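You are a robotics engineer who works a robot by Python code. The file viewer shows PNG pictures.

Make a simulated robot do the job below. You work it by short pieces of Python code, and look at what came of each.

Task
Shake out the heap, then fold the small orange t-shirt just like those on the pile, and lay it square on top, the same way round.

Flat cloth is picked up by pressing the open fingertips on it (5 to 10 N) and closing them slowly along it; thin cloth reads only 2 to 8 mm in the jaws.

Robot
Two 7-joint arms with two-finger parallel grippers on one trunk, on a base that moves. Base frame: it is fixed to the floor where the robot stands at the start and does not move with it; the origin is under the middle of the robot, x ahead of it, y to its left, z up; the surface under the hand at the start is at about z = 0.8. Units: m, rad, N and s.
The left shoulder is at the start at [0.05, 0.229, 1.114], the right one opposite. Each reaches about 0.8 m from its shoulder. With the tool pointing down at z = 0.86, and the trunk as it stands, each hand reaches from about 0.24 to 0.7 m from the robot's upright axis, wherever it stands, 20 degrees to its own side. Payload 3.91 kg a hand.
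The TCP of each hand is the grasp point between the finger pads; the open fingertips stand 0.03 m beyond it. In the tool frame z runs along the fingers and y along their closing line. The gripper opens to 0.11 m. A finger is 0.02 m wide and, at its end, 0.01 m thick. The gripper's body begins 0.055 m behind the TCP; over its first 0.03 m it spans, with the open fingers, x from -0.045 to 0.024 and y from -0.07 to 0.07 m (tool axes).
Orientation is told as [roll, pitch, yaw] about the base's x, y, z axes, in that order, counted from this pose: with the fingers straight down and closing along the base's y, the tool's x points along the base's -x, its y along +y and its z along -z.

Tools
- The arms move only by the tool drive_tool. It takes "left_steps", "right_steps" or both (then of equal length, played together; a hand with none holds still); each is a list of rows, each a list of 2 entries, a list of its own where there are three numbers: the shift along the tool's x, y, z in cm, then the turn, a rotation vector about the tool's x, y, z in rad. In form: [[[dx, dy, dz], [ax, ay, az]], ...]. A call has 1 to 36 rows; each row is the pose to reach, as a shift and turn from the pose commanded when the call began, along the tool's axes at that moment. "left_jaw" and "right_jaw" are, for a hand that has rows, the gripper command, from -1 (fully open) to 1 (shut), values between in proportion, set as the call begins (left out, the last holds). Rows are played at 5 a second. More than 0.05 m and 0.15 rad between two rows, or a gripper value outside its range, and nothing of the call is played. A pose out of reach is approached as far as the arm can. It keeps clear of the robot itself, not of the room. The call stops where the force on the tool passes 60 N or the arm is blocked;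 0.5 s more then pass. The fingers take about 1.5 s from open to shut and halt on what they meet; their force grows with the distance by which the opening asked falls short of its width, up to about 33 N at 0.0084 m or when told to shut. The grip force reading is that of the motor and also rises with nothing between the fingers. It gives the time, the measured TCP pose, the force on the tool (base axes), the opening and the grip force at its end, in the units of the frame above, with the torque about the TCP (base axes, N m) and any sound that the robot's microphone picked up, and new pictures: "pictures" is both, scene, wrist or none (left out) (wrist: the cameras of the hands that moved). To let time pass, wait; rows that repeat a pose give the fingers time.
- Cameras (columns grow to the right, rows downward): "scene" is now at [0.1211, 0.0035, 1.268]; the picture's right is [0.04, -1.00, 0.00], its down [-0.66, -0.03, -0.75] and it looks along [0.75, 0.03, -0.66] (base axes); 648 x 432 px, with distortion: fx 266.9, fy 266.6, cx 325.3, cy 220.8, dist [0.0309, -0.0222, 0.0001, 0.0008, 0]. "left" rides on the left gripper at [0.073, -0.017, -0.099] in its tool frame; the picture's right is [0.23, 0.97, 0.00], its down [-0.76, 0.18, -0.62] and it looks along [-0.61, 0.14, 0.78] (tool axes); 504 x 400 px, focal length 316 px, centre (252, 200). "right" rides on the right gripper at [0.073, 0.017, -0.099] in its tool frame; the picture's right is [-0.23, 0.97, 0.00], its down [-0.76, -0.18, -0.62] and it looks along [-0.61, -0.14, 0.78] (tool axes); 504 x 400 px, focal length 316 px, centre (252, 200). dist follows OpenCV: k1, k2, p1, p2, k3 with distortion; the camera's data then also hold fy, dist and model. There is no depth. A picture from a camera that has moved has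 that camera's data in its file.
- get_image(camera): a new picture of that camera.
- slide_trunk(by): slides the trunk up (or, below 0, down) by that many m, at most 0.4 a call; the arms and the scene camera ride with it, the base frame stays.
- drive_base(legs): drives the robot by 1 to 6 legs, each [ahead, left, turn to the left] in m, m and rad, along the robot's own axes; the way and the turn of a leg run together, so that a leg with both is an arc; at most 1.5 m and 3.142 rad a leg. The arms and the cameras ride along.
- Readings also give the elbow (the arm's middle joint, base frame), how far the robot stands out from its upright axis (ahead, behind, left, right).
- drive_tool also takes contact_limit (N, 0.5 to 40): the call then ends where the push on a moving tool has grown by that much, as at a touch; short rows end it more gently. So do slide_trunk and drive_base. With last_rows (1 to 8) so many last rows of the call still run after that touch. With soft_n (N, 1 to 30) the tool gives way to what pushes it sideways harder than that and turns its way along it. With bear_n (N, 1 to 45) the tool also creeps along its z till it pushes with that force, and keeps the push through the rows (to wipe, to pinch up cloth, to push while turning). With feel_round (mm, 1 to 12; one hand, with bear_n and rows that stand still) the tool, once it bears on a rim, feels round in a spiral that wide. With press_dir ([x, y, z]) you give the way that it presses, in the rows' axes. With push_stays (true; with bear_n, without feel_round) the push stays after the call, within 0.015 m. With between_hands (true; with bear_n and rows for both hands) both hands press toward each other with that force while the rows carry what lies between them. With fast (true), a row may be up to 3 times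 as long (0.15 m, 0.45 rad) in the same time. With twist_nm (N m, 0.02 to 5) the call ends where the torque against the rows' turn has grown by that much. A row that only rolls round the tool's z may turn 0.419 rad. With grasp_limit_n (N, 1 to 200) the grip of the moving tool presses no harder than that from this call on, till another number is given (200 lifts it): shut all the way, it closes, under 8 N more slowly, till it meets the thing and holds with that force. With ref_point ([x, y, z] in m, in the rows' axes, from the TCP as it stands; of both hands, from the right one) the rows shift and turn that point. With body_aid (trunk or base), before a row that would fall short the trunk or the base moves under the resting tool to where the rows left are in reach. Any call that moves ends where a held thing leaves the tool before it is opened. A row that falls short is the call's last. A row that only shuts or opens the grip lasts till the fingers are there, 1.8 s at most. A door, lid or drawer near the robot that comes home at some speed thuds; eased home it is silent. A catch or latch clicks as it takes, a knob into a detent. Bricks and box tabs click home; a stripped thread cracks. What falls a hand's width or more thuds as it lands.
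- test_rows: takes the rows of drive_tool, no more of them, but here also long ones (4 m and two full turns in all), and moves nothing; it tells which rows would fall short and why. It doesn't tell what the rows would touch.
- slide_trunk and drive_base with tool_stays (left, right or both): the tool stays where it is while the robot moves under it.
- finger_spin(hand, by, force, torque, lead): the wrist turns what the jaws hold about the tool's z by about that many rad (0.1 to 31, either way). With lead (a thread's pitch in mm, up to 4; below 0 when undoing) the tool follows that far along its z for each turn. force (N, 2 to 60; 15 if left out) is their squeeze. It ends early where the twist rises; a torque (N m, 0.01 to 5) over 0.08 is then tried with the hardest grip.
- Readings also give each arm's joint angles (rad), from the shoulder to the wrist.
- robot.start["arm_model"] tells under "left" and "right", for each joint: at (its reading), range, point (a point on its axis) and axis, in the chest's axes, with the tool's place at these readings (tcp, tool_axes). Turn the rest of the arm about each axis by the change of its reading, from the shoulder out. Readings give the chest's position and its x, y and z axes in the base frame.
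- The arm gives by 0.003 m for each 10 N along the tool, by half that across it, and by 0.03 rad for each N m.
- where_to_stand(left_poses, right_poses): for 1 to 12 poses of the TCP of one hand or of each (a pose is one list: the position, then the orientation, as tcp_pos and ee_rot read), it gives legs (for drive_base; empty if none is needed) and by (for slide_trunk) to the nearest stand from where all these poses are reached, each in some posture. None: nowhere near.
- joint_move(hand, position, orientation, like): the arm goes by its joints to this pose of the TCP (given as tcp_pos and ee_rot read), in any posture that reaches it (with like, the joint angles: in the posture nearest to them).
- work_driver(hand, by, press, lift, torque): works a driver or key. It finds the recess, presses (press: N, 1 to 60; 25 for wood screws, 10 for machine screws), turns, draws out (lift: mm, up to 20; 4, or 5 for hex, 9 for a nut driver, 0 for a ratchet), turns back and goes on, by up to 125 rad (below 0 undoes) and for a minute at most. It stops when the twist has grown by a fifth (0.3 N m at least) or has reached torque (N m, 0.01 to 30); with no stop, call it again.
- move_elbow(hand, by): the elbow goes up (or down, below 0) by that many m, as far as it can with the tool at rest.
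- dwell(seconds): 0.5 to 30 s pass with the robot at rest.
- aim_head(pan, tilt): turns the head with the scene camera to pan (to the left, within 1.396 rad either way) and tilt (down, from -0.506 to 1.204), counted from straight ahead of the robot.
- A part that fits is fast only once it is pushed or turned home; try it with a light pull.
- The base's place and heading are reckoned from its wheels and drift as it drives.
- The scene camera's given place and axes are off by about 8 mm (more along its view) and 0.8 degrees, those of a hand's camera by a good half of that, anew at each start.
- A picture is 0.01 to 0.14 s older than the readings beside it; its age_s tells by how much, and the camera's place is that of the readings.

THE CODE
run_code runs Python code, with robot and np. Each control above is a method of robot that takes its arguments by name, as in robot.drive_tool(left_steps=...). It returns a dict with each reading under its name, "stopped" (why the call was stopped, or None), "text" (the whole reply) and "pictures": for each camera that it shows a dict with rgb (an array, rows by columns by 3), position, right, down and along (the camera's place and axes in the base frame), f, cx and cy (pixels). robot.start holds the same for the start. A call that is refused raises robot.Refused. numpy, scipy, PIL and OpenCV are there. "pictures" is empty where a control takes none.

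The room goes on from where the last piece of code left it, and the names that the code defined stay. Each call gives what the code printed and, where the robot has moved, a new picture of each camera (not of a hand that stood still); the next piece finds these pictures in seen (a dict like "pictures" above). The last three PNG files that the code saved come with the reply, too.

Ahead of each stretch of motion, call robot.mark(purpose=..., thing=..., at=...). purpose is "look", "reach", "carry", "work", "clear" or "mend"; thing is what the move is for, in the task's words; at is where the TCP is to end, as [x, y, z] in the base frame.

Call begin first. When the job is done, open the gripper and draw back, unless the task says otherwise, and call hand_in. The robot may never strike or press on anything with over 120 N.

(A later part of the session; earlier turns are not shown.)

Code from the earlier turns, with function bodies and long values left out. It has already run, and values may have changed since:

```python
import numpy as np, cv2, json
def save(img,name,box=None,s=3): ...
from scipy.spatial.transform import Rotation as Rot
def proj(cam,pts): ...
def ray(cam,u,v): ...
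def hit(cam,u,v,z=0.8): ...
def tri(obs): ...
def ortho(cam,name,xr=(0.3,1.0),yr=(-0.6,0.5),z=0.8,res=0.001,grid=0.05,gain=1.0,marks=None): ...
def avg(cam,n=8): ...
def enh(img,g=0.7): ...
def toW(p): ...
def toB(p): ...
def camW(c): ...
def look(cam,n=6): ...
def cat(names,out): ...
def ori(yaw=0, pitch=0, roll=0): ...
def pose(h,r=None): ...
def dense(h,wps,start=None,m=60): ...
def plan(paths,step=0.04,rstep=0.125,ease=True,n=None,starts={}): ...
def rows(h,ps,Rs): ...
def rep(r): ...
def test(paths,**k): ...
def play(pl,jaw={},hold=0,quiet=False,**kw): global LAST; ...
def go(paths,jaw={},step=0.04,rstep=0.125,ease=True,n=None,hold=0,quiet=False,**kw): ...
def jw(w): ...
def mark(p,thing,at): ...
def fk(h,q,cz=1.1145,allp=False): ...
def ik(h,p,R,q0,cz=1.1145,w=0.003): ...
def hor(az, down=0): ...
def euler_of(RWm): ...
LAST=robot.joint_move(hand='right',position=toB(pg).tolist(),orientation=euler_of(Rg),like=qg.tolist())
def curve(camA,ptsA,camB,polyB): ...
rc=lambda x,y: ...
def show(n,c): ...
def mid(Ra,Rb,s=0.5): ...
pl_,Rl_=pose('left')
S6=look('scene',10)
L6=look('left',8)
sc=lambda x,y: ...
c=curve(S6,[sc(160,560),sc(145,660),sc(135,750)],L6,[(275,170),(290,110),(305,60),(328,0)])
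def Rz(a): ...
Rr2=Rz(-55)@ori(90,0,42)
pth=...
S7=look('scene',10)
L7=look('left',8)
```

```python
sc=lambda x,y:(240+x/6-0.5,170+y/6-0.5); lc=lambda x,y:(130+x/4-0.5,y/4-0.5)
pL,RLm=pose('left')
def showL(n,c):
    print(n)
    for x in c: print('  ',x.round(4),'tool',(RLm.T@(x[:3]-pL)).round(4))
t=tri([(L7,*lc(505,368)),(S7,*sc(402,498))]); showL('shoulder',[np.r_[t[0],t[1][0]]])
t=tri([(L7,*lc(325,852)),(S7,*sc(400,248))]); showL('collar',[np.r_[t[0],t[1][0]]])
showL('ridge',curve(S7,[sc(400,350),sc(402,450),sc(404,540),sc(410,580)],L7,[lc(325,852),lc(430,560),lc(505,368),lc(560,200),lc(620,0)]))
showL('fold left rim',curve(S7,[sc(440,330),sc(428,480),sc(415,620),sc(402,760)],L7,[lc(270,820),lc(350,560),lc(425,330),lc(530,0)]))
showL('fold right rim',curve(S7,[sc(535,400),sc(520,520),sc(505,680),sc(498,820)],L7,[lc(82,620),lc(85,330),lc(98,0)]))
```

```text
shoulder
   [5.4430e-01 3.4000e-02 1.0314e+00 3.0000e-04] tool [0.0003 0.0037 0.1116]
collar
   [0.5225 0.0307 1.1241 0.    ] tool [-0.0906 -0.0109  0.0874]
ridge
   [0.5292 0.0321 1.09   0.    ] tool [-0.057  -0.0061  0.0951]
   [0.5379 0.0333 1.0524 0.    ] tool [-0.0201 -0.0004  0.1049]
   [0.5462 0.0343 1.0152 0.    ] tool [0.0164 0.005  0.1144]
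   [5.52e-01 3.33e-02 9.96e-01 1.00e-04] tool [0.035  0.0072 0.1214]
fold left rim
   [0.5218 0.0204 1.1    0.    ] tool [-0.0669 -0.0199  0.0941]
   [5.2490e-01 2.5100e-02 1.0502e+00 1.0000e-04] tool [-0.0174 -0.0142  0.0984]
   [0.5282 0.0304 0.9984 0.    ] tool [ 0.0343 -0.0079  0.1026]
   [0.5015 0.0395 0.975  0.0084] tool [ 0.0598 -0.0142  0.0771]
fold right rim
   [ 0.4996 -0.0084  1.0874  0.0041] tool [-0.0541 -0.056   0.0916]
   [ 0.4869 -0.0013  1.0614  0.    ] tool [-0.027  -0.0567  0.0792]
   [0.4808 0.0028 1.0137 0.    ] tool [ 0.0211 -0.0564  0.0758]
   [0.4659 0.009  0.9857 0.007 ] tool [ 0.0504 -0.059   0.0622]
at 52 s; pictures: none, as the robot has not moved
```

```python
pth={'left':[(pL+RLm@np.array([0.018,0.011,0.055]),RLm),(pL+RLm@np.array([0.018,0.011,0.102]),RLm)]}
go(pth,jaw={'left':jw(0.030)},step=0.014)
S7=look('scene',10); L7=look('left',8); R7=look('right',4)
save(np.clip(enh(S7['rgb'],0.7)*1.2,0,255).astype(np.uint8),'a.png',(250,190,370,310),7)
save(np.clip(enh(L7['rgb'],0.7)*1.1,0,255).astype(np.uint8),'b.png',(130,0,380,260),4)
```

```text
t 54.6 stopped: None
  left [0.5399 0.0455 1.0138] z [ 0.85 -0.53 -0.08] y [ 0.53  0.85 -0.  ] F [-0.5  0.8  0.5] w 0.0296 g 0.1 q [ 0.88  0.68 -1.07  2.05 -0.   -0.7   1.06] el [0.25 0.41 0.96]
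  right [ 0.5084 -0.0284  1.3264] z [ 0.54  0.39 -0.75] y [-0.58  0.81  0.  ] F [ 0.1  0.1 -0.9] w 0.0023 g 32.7 q [ 2.37  0.37 -1.6   1.26  1.97 -1.34  0.39] el [ 0.26 -0.32  1.33]
   ["left joints allow a turn about the tool's z of: [5.585, -2.793]"]
   chest z 1.1149
at 55 s; pictures: scene, left, a.png, b.png
```

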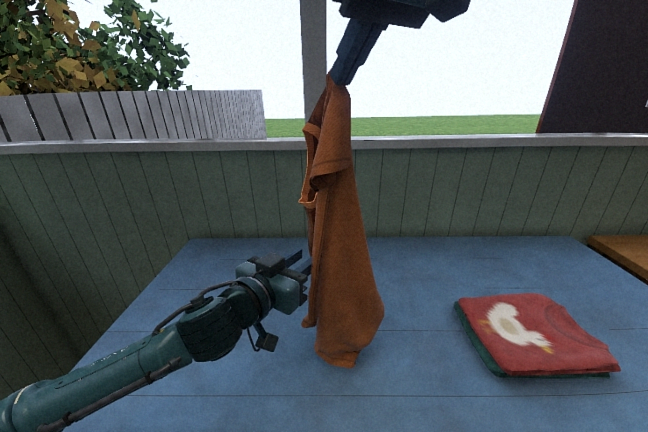

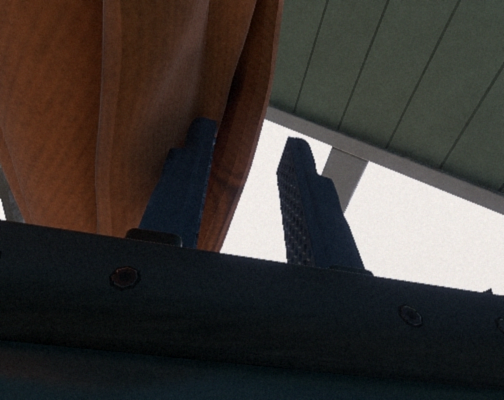

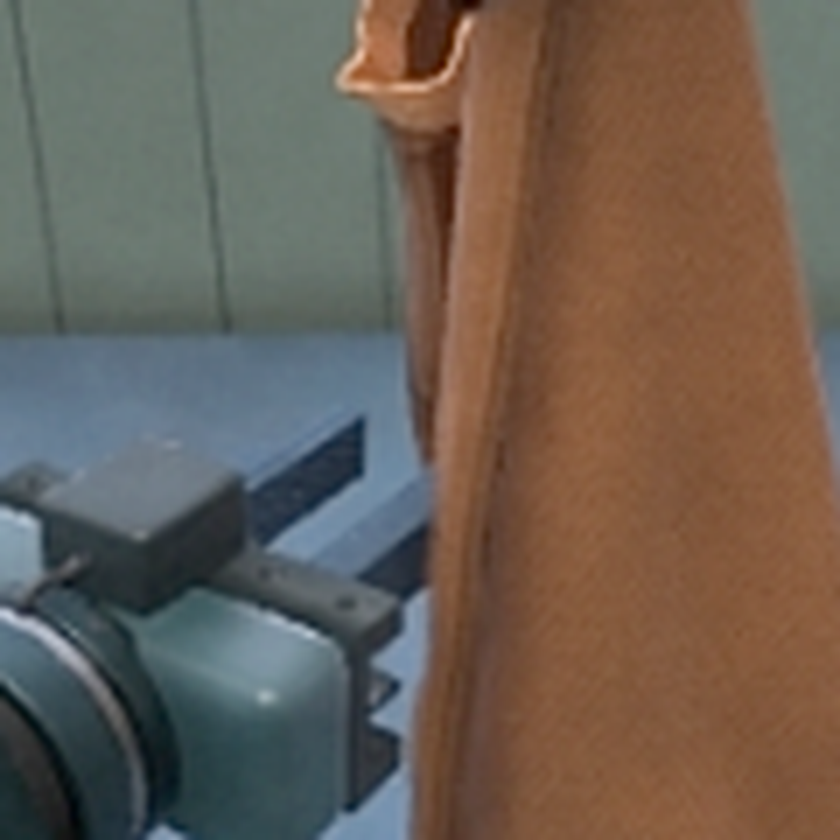

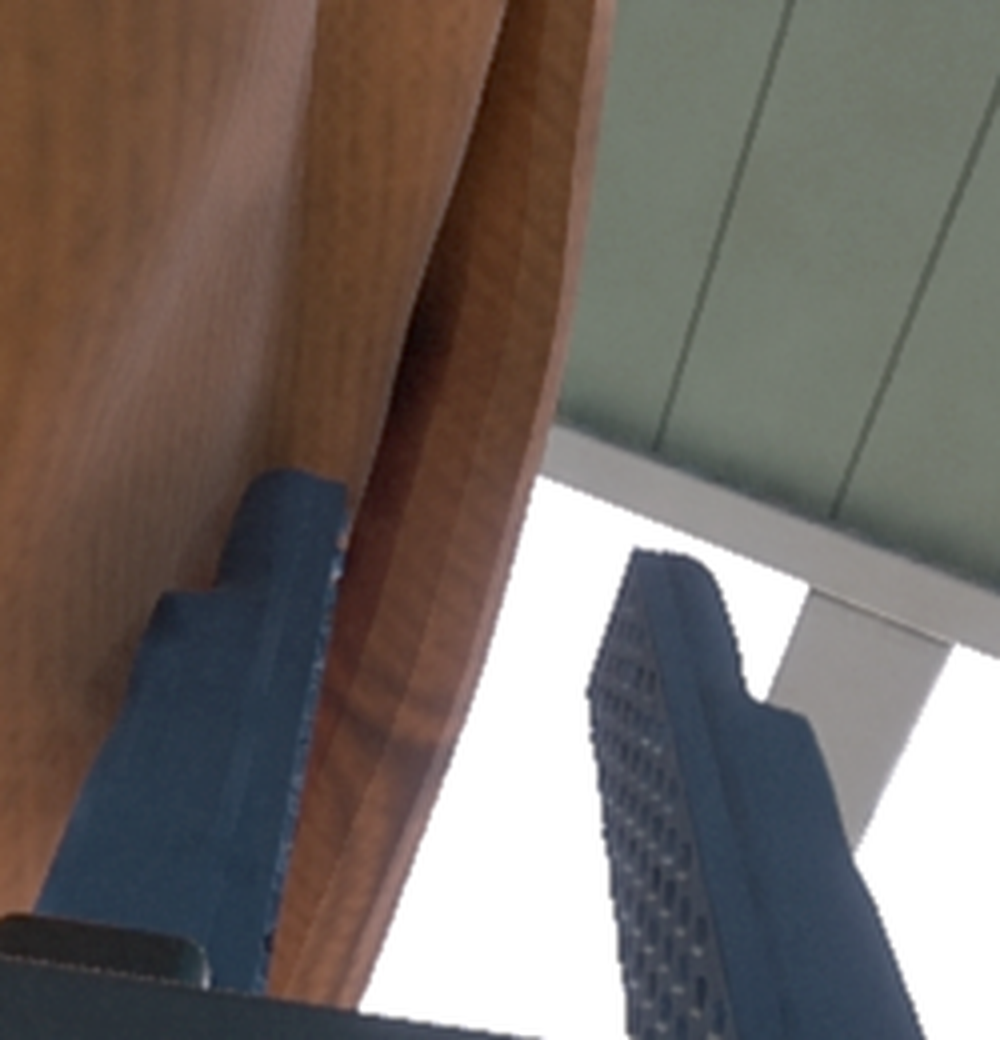

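```python
sc=lambda x,y:(250+x/7-0.5,190+y/7-0.5)
pL,RLm=pose('left')
showL('ridge',curve(L7,[lc(400,745),lc(440,600),lc(370,870)],S7,[sc(412,200),sc(418,330),sc(425,420),sc(440,500),sc(455,560)]))
S7=look('scene',16)
save(np.clip(enh(S7['rgb'],0.7)*1.4,0,255).astype(np.uint8),'a.png',(285,225,335,275),16)
tips=[pL+RLm@np.array([sx*0.01,sy*0.015,0.03]) for sy in(-1,1) for sx in (-1,1)]
print((proj(S7,tips)+0.5-[285,225])*16)
```

```text
ridge
   [0.556  0.0276 1.0271 0.    ] tool [-0.0151 -0.0066  0.022 ]
   [0.5609 0.026  1.0101 0.    ] tool [ 0.0014 -0.0054  0.0283]
   [0.5538 0.0285 1.0442 0.    ] tool [-0.032  -0.007   0.0183]
[[512.66273385 459.94814562]
 [507.70647864 607.6031559 ]
 [306.38206844 388.91210074]
 [304.42984317 533.50531309]]
at 55 s; pictures: a.png
```

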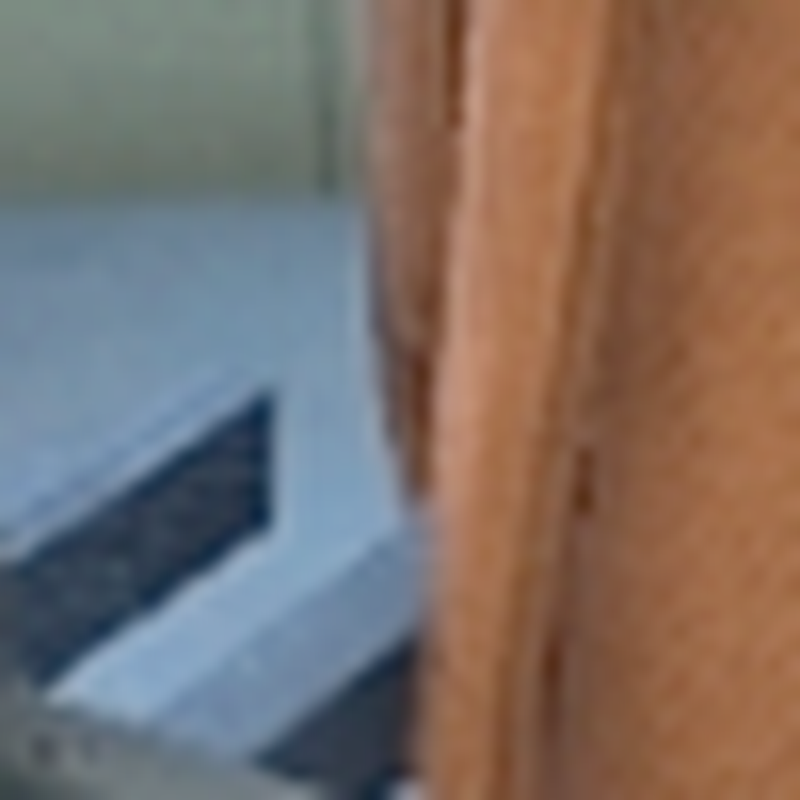

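```python
pth={'left':[(pL+RLm@np.array([0.0,0.008,0.0]),RLm),(pL+RLm@np.array([0.001,0.009,0.016]),RLm)]}
go(pth,step=0.006)
S7=look('scene',12); L7=look('left',8)
save(np.clip(enh(S7['rgb'],0.7)*1.3,0,255).astype(np.uint8),'a.png',(270,200,340,290),10)
save(np.clip(enh(L7['rgb'],0.7)*1.1,0,255).astype(np.uint8),'b.png',(130,0,380,260),4)
```

```text
t 56.6 stopped: None
  left [0.5576 0.0458 1.0114] z [ 0.85 -0.53 -0.08] y [ 0.53  0.85 -0.  ] F [-0.5  0.3  0.4] w 0.0296 g 0.1 q [ 0.9   0.65 -1.07  1.98  0.01 -0.66  1.05] el [0.26 0.4  0.96]
  right [ 0.5084 -0.0285  1.3263] z [ 0.54  0.39 -0.75] y [-0.58  0.81  0.  ] F [ 0.2  0.1 -0.9] w 0.0023 g 32.8 q [ 2.37  0.37 -1.6   1.26  1.97 -1.34  0.39] el [ 0.26 -0.32  1.33]
   ["left joints allow a turn about the tool's z of: [5.585, -2.793]"]
   chest z 1.1149
at 57 s; pictures: scene, left, a.png, b.png
```

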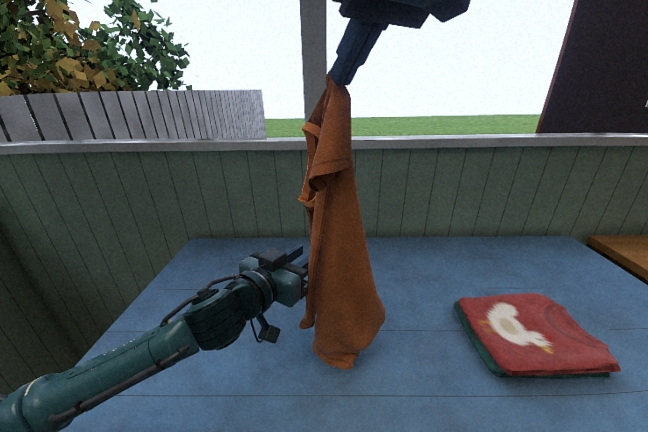

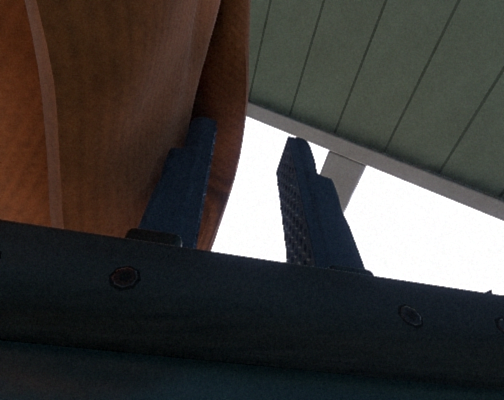

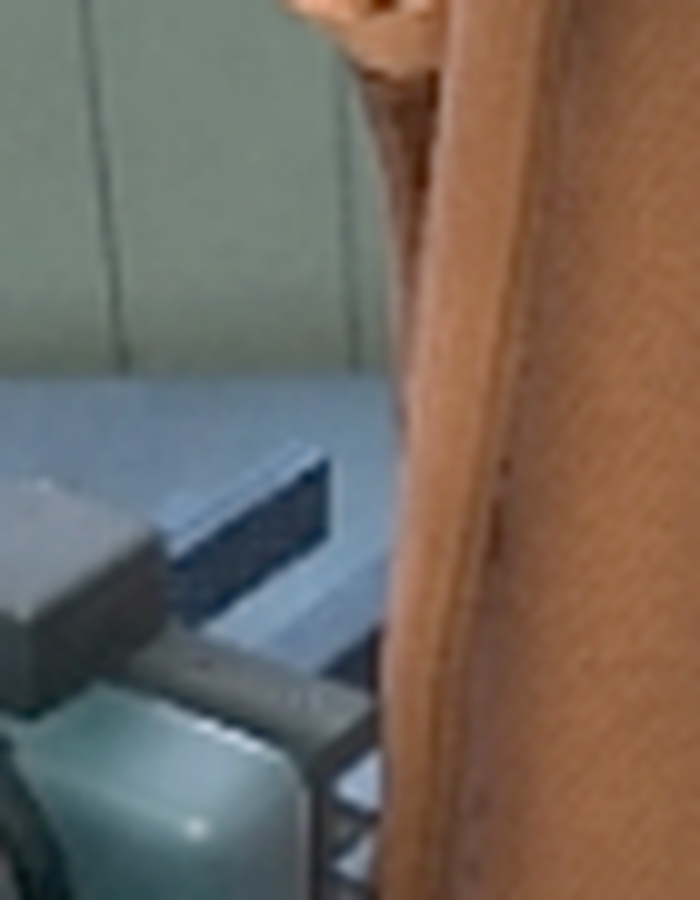

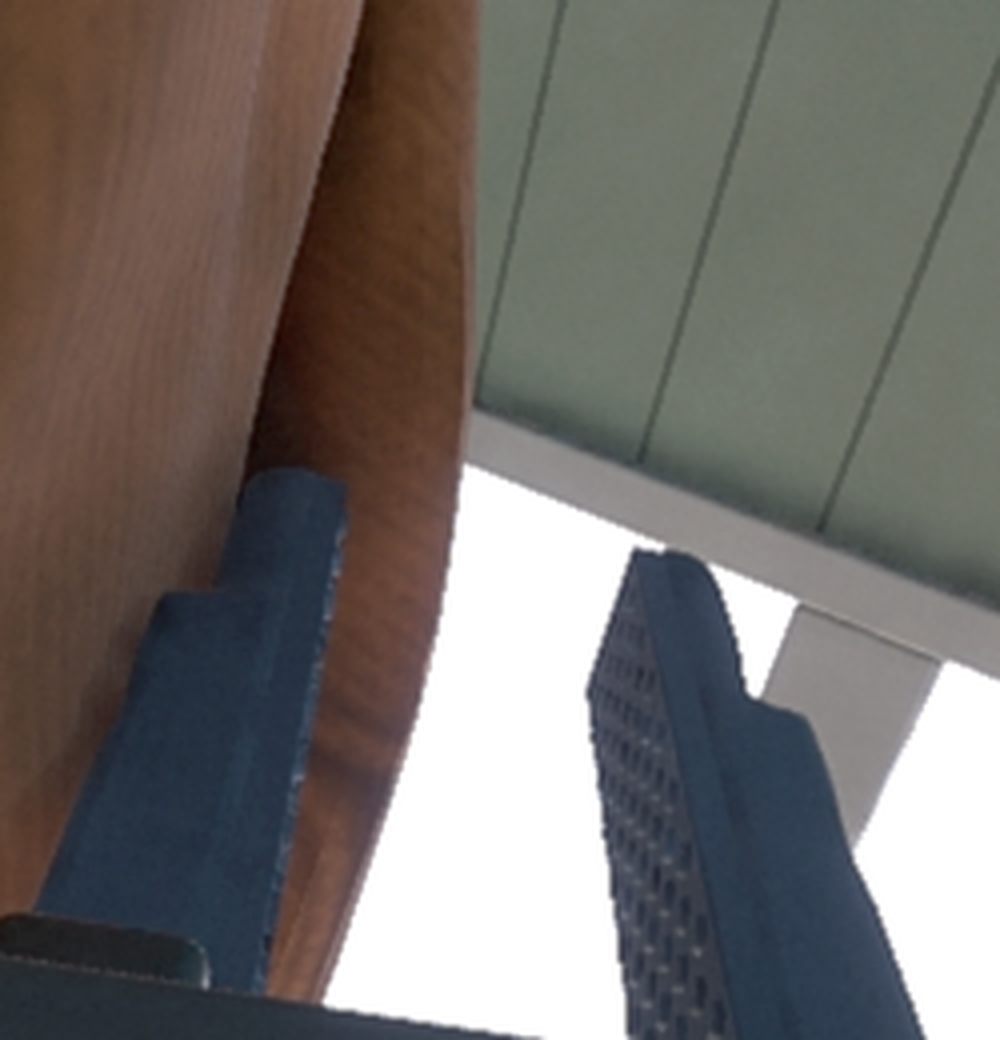

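```python
pL,RLm=pose('left')
tip=pL+RLm@np.array([0,-0.015,0.03])
wps=[]
for a,adv in((-20,-0.002),(-42,0.0),(-42,0.012)):
    Rn=Rz(a)@RLm
    wps.append((tip-Rn@np.array([0,-0.015,0.03])+Rn[:,2]*adv,Rn))
pth={'left':wps}; test(pth,step=0.008,rstep=0.1)
go(pth,step=0.008,rstep=0.1)
S7=look('scene',12); L7=look('left',8)
save(np.clip(enh(S7['rgb'],0.7)*1.3,0,255).astype(np.uint8),'a.png',(270,200,340,290),10)
save(np.clip(enh(L7['rgb'],0.7)*1.1,0,255).astype(np.uint8),'b.png',(130,0,380,260),4)
```

```text
11 rows: every row is in reach
t 59.9 stopped: None
  left [0.5848 0.038  1.0104] z [ 0.27 -0.96 -0.08] y [ 0.96  0.27 -0.  ] F [0.  0.4 0.6] w 0.0296 g 0.0 q [ 1.6   0.65 -1.9   1.41  0.41  0.58  1.13] el [0.31 0.4  1.11]
  right [ 0.5084 -0.0285  1.3263] z [ 0.54  0.39 -0.75] y [-0.58  0.81  0.  ] F [ 0.1 -0.1 -0.9] w 0.0023 g 33.0 q [ 2.37  0.37 -1.6   1.26  1.97 -1.34  0.39] el [ 0.26 -0.32  1.33]
   ["left joints allow a turn about the tool's z of: [5.061, -2.269]"]
   chest z 1.1149
at 61 s; pictures: scene, left, a.png, b.png
```

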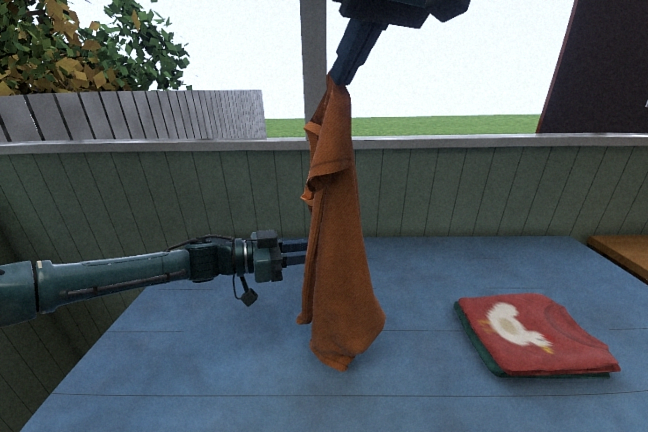

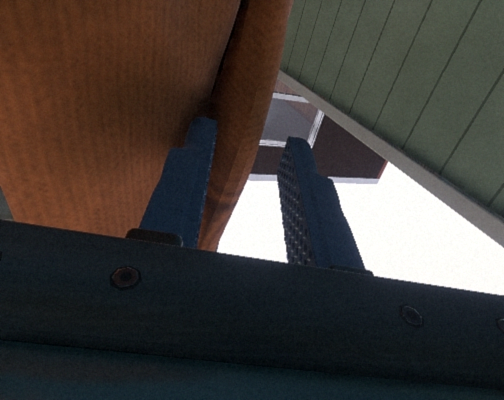

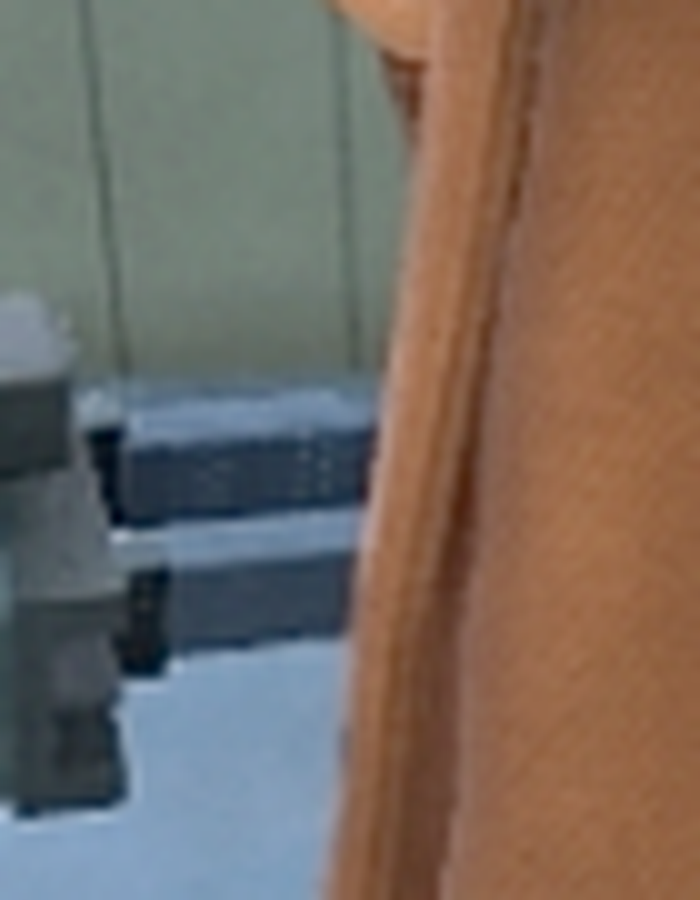

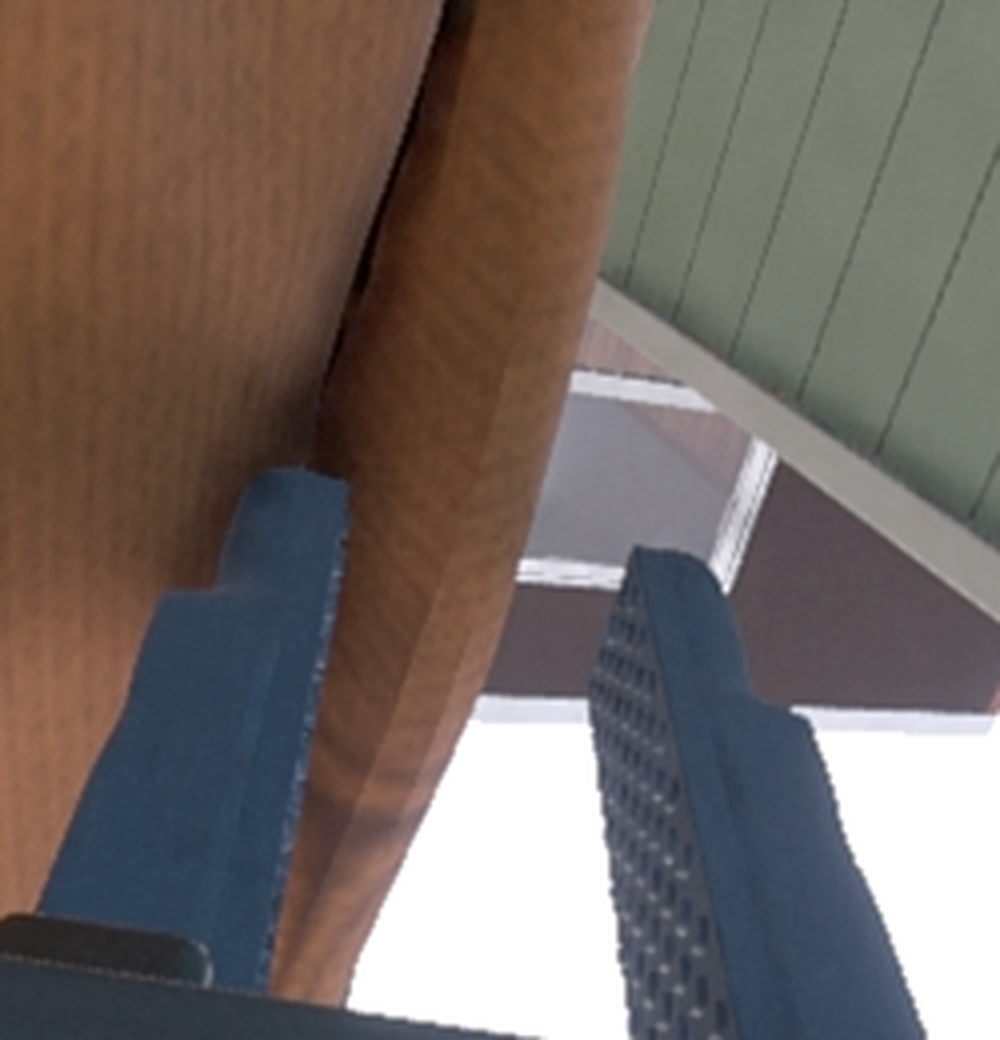

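```python
pL,RLm=pose('left')
go({'left':[(pL+RLm@np.array([-0.004,0.0,0.008]),RLm)]},n=3,ease=False,quiet=True)
p,R=pose('left')
play({'left':(np.array([p]),np.array([R]))},jaw={'left':1})
S7=look('scene',6); L7=look('left',8)
save(np.clip(enh(L7['rgb'],0.7)*1.1,0,255).astype(np.uint8),'b.png',(130,0,380,260),4)
```

```text
t 62.7 stopped: None
  left [0.587  0.0304 1.0138] z [ 0.27 -0.96 -0.08] y [ 0.96  0.27 -0.  ] F [ 0.  -0.1  0. ] w 0.0023 g 33.4 q [ 1.6   0.63 -1.9   1.4   0.41  0.56  1.14] el [0.31 0.4  1.12]
  right [ 0.5083 -0.0285  1.3264] z [ 0.54  0.39 -0.75] y [-0.58  0.81  0.  ] F [ 0.   0.  -0.9] w 0.0023 g 33.1 q [ 2.37  0.37 -1.6   1.26  1.97 -1.34  0.39] el [ 0.26 -0.32  1.33]
   ["left joints allow a turn about the tool's z of: [5.061, -2.269]"]
   chest z 1.1149
at 63 s; pictures: scene, left, b.png
```

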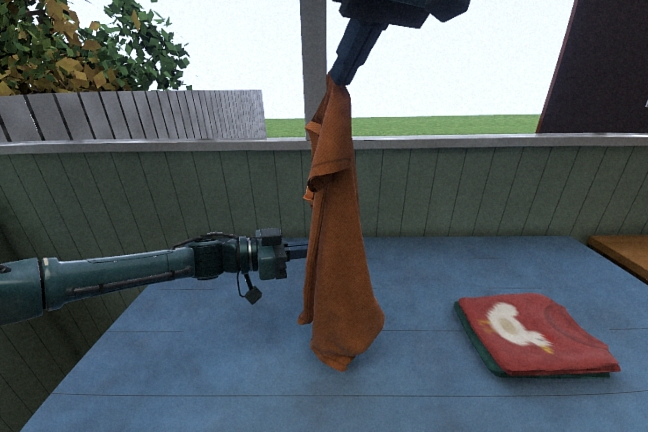

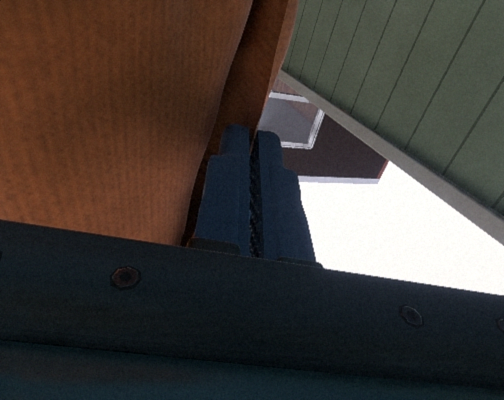

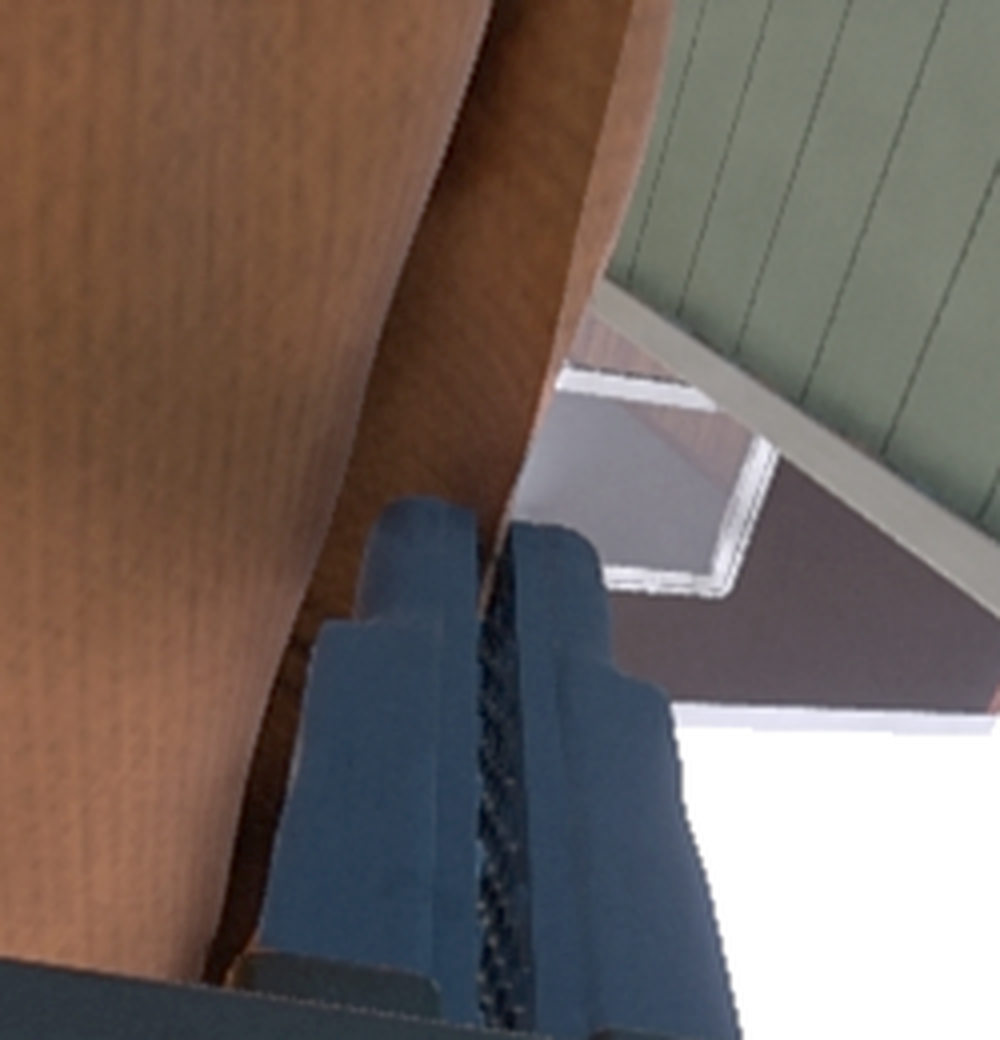

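```python
def gp(g,R,d=0.022): return (np.asarray(g,float)-R[:,2]*d,R)
def grip(h,d=0.022):
    p,R=pose(h); return p+R[:,2]*d
def simq(pl,cz=None):
    for h in pl:
        q=np.array(LAST[h+'_joint angles'])
        for i,(p,R) in enumerate(zip(*pl[h])):
            q,e1,e2=ik(h,p,R,q,cz=cz or LAST['chest position'][2]); print(h,i,q.round(2),round(e1,3),round(e2,2))
Rl3=ori(-90,-15,-28); Rr3=ori(90,-15,28)
pr_,Rr_=pose('right')
pth={'left':[gp((0.575,0.06,1.035),hor(-28,8)),gp((0.53,0.125,1.12),hor(-30,40)),gp((0.48,0.15,1.27),Rl3)],
     'right':[gp((0.51,-0.05,1.30),mid(Rr_,Rr3,0.33)),gp((0.495,-0.10,1.285),mid(Rr_,Rr3,0.66)),gp((0.48,-0.15,1.27),Rr3)]}
pl=plan(pth,step=0.03,rstep=0.12)
print([round(float(np.linalg.norm((a+A[:,2]*0.022)-(b+B[:,2]*0.022))),3) for a,A,b,B in zip(*pl['left'],*pl['right'])])
test(pth,step=0.03,rstep=0.12)
simq({'left':pl['left']})
```

```text
[0.308, 0.307, 0.304, 0.302, 0.299, 0.297, 0.295, 0.292, 0.288, 0.284, 0.282, 0.281, 0.28, 0.279, 0.279, 0.28, 0.283, 0.287, 0.292, 0.297, 0.3]
21 rows: every row is in reach
left 0 [ 1.59  0.66 -1.87  1.47  0.43  0.47  1.11] 0.0 0.0
left 1 [ 1.53  0.72 -1.78  1.59  0.46  0.27  1.05] 0.0 0.0
left 2 [ 1.43  0.77 -1.63  1.71  0.45  0.06  1.  ] 0.0 0.0
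left 3 [ 1.31  0.79 -1.46  1.81  0.37 -0.15  1.02] 0.0 0.0
left 4 [ 1.22  0.8  -1.34  1.9   0.27 -0.35  1.08] 0.0 0.0
left 5 [ 1.17  0.79 -1.28  1.97  0.18 -0.54  1.14] 0.0 0.0
left 6 [ 1.15  0.77 -1.25  2.04  0.12 -0.73  1.19] 0.0 0.0
left 7 [ 1.24  0.81 -1.28  2.08  0.3  -0.82  1.12] 0.0 0.0
left 8 [ 1.37  0.85 -1.29  2.1   0.59 -0.88  1.  ] 0.0 0.0
left 9 [ 1.48  0.89 -1.27  2.09  0.87 -0.97  0.86] 0.0 0.0
left 10 [ 1.58  0.89 -1.24  2.05  1.12 -1.09  0.73] 0.0 0.0
left 11 [ 1.67  0.87 -1.2   1.98  1.31 -1.23  0.63] 0.0 0.0
left 12 [ 1.69  0.87 -1.18  1.93  1.42 -1.26  0.45] 0.0 0.0
left 13 [ 1.72  0.87 -1.15  1.88  1.53 -1.31  0.28] 0.0 0.0
left 14 [ 1.75  0.85 -1.12  1.82  1.62 -1.37  0.13] 0.0 0.0
left 15 [ 1.79  0.82 -1.09  1.74  1.7  -1.45 -0.02] 0.0 0.0
left 16 [ 1.83  0.79 -1.08  1.66  1.76 -1.53 -0.16] 0.0 0.0
left 17 [ 1.88  0.74 -1.06  1.57  1.82 -1.63 -0.29] 0.0 0.0
left 18 [ 1.93  0.69 -1.05  1.46  1.86 -1.72 -0.41] 0.0 0.0
left 19 [ 1.97  0.65 -1.05  1.38  1.88 -1.8  -0.51] 0.0 0.0
left 20 [ 1.99  0.62 -1.05  1.34  1.89 -1.83 -0.55] 0.0 0.0
at 63 s; pictures: scene
```

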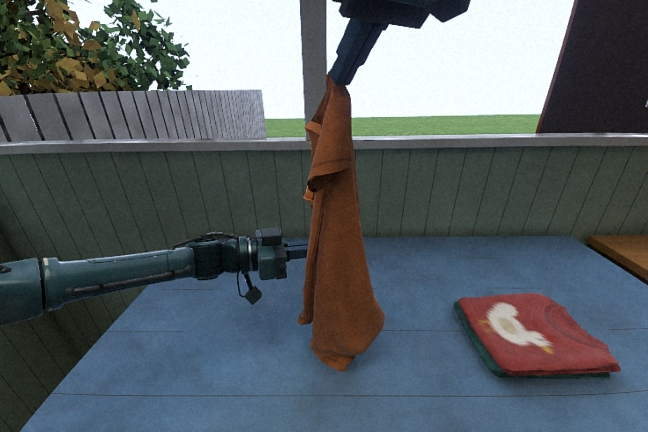

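```python
mark('work','shake out the orange t-shirt',(0.48,0.16,1.29))
play(pl)
S8=look('scene',10)
save(np.clip(enh(S8['rgb'],0.7)*1.2,0,255).astype(np.uint8),'a.png',(130,50,520,380),3)
```

```text
t 67.9 stopped: None
  left [0.4734 0.1591 1.2888] z [ 0.26 -0.45 -0.85] y [0.97 0.12 0.23] F [-0.2  0.5 -0.5] w 0.0023 g 32.5 q [ 1.97  0.61 -1.01  1.34  1.87 -1.85 -0.54] el [0.29 0.39 1.23]
  right [ 0.4733 -0.16    1.2889] z [ 0.26  0.45 -0.85] y [-0.97  0.13 -0.22] F [ 0.   0.3 -0.2] w 0.0023 g 32.8 q [ 2.23  0.69 -1.45  1.34  2.13 -1.65 -0.63] el [ 0.25 -0.41  1.27]
   ["left joints allow a turn about the tool's z of: [2.443, -3.665]", "right joints allow a turn about the tool's z of: [4.014, -2.443]"]
   chest z 1.1149
at 70 s; pictures: scene, right, left, a.png
```

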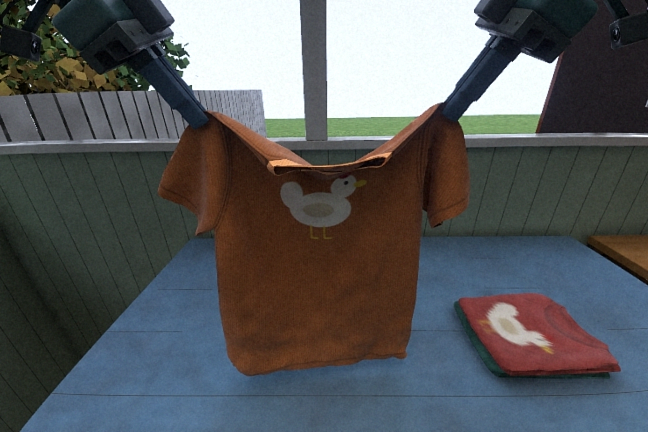

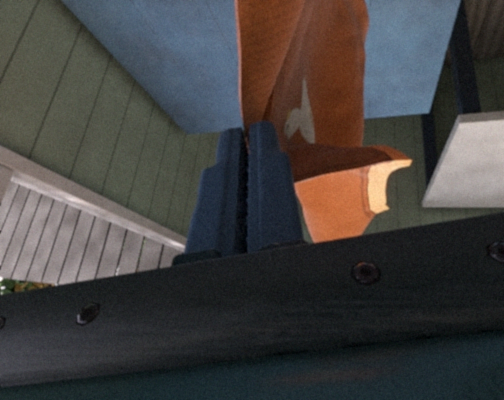

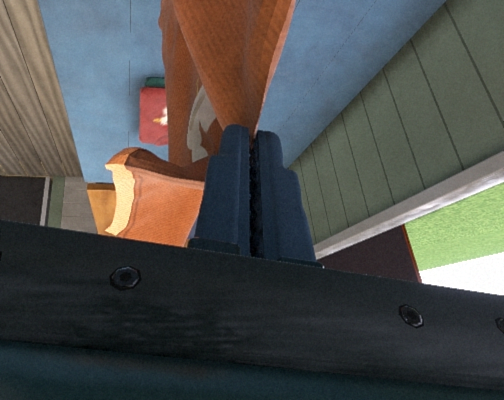

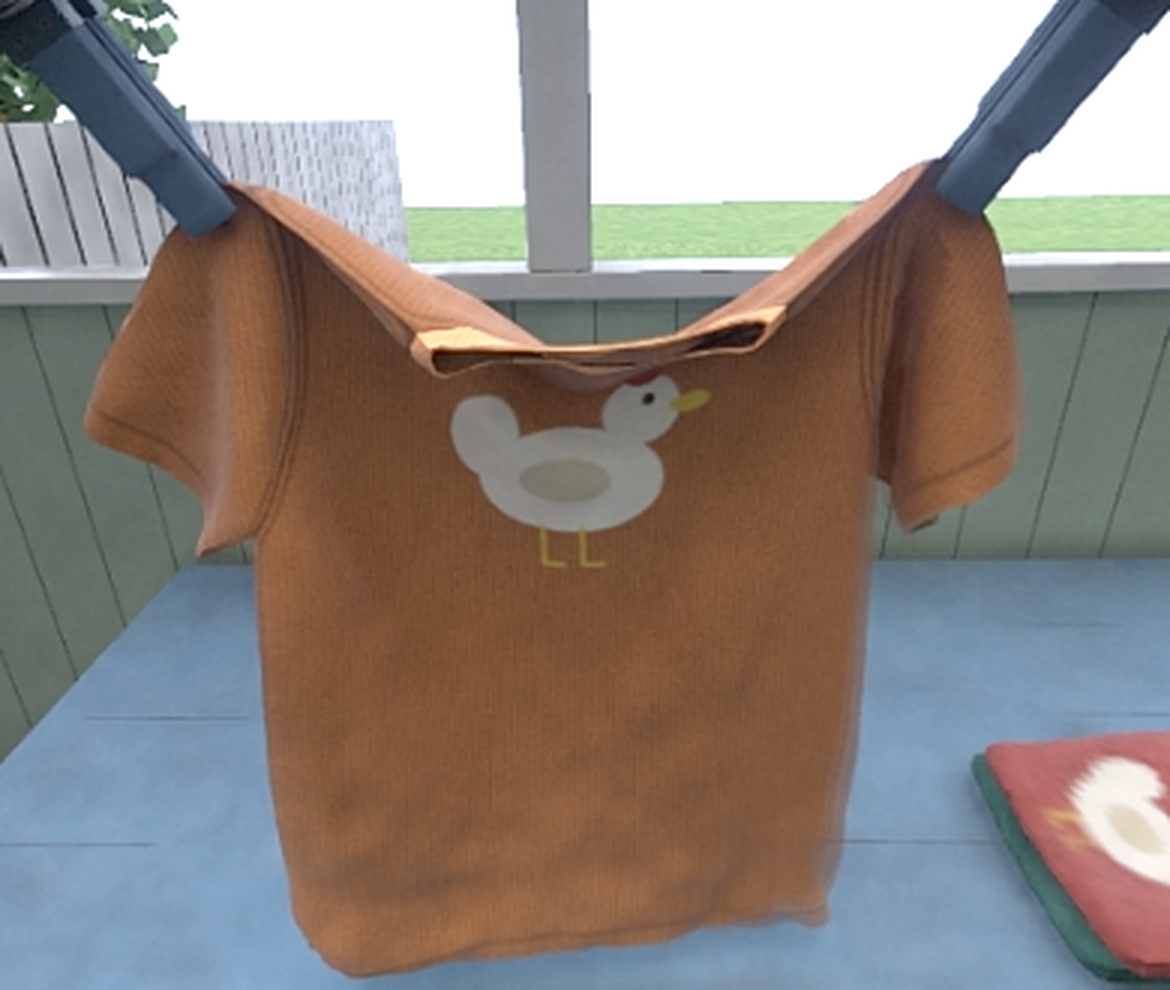

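```python
Rl4=ori(-90,-20,-12); Rr4=ori(90,-20,12)
pth={'left':[gp((0.49,0.159,1.27),Rl4)],'right':[gp((0.49,-0.159,1.27),Rr4)]}
go(pth,step=0.02,rstep=0.08)
seq=[(0.03,0.035),(-0.02,-0.035),(0.03,0.035),(-0.02,-0.035),(0,0),(0,0)]
pl={}
for h in('left','right'):
    p,R=pose(h); pl[h]=(np.array([p+[a,0,b] for a,b in seq]),np.array([R]*len(seq)))
print(robot.test_rows(**{h+'_steps':rows(h,*pl[h]) for h in pl})['text'])
```

```text
t 71.8 stopped: None
  left [0.4834 0.1641 1.2905] z [ 0.34 -0.19 -0.92] y [0.94 0.07 0.33] F [-0.   0.5 -0.6] w 0.0023 g 33.4 q [ 2.18  0.57 -1.31  1.3   1.83 -1.86 -0.66] el [0.27 0.38 1.27]
  right [ 0.4834 -0.1628  1.2899] z [ 0.35  0.2  -0.92] y [-0.94  0.07 -0.34] F [ 0.   0.4 -0.4] w 0.0023 g 33.0 q [ 2.3   0.59 -1.52  1.32  1.96 -1.75 -0.7 ] el [ 0.25 -0.38  1.3 ]
   ["left joints allow a turn about the tool's z of: [2.269, -4.014]", "right joints allow a turn about the tool's z of: [4.014, -2.269]"]
   chest z 1.1152
every row is in reach
at 72 s; pictures: scene, right, left
```

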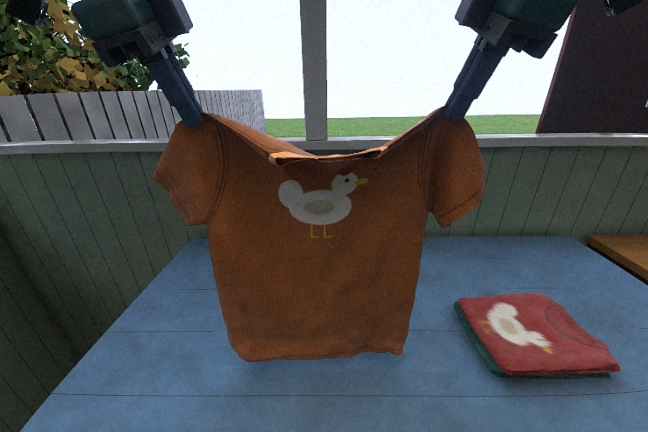

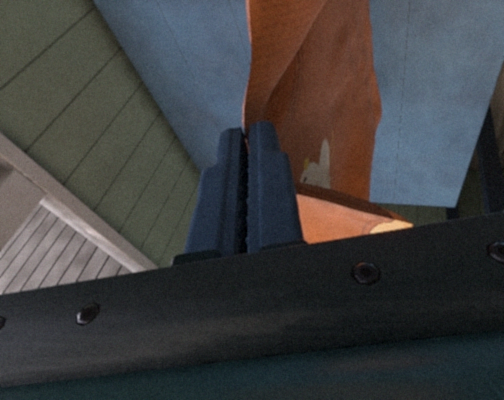

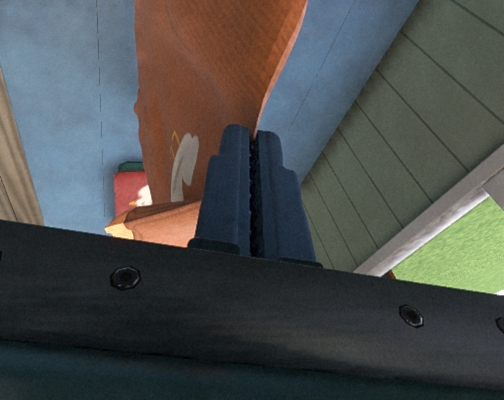

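```python
play(pl,fast=True)
S8=look('scene',10); L8=look('left',4); R8=look('right',4)
save(np.clip(enh(S8['rgb'],0.7)*1.2,0,255).astype(np.uint8),'a.png',(130,50,520,380),3)
```

```text
t 74.7 stopped: None
  left [0.4829 0.1641 1.2898] z [ 0.34 -0.19 -0.92] y [0.94 0.07 0.33] F [ 0.1  0.4 -0.3] w 0.0023 g 33.3 q [ 2.23  0.58 -1.4   1.31  1.88 -1.82 -0.67] el [0.26 0.38 1.28]
  right [ 0.4825 -0.1631  1.2902] z [ 0.35  0.2  -0.92] y [-0.94  0.07 -0.34] F [ 0.1  0.  -0.3] w 0.0023 g 32.9 q [ 2.31  0.59 -1.54  1.32  1.97 -1.74 -0.7 ] el [ 0.25 -0.38  1.3 ]
   ["left joints allow a turn about the tool's z of: [2.269, -3.84]", "right joints allow a turn about the tool's z of: [4.014, -2.269]"]
   chest z 1.1153
at 79 s; pictures: scene, a.png
```

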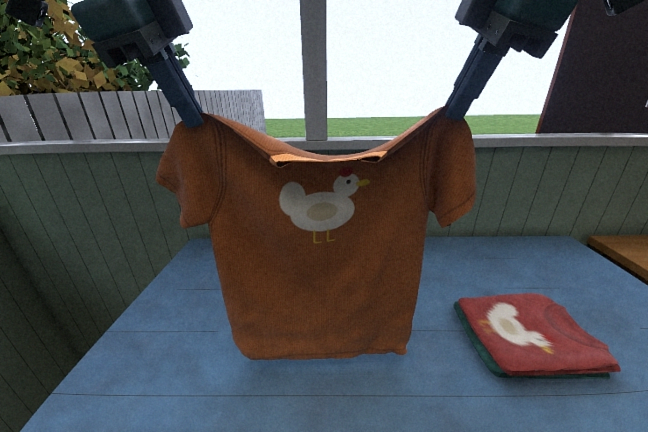

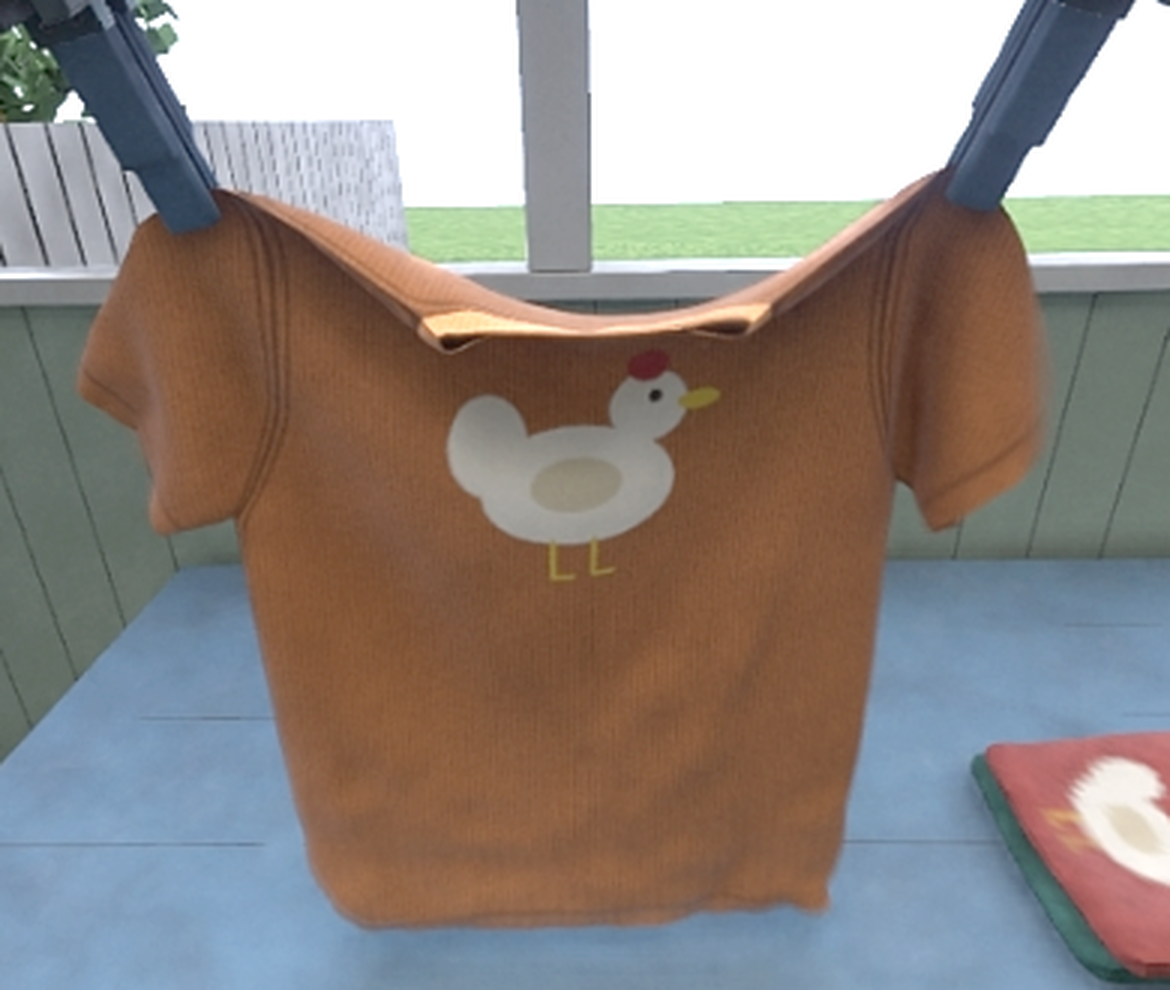

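```python
pth={'left':[gp((0.49,0.167,1.27),Rl4)],'right':[gp((0.49,-0.167,1.27),Rr4)]}
go(pth,n=4)
S8=look('scene',8)
save(np.clip(enh(S8['rgb'],0.7)*1.2,0,255).astype(np.uint8),'a.png',(130,50,520,380),3)
def hitx(cam,u,v,x):
    d=ray(cam,u,v); return cam['position']+d*(x-cam['position'][0])/d[0]
for n,(u,v) in dict(hemL=(243,357),hemR=(407,353),pitL=(210,223),pitR=(429,210)).items(): print(n,hitx(S8,u,v,0.49).round(3))
```

```text
t 80.3 stopped: None
  left [0.4834 0.1714 1.2907] z [ 0.34 -0.19 -0.92] y [0.94 0.07 0.33] F [ 0.5  0.5 -0.5] w 0.0023 g 32.6 q [ 2.23  0.59 -1.4   1.31  1.88 -1.83 -0.68] el [0.26 0.39 1.28]
  right [ 0.4828 -0.1708  1.2899] z [ 0.35  0.2  -0.92] y [-0.94  0.07 -0.34] F [-0.2  0.4 -0.4] w 0.0023 g 32.7 q [ 2.31  0.61 -1.54  1.32  1.97 -1.75 -0.71] el [ 0.25 -0.39  1.29]
   ["left joints allow a turn about the tool's z of: [2.269, -3.84]", "right joints allow a turn about the tool's z of: [4.014, -2.269]"]
   chest z 1.1153
hemL [0.49  0.161 0.826]
hemR [ 0.49  -0.158  0.837]
pitL [0.49  0.172 1.119]
pitR [ 0.49  -0.151  1.14 ]
at 82 s; pictures: scene, right, left, a.png
```

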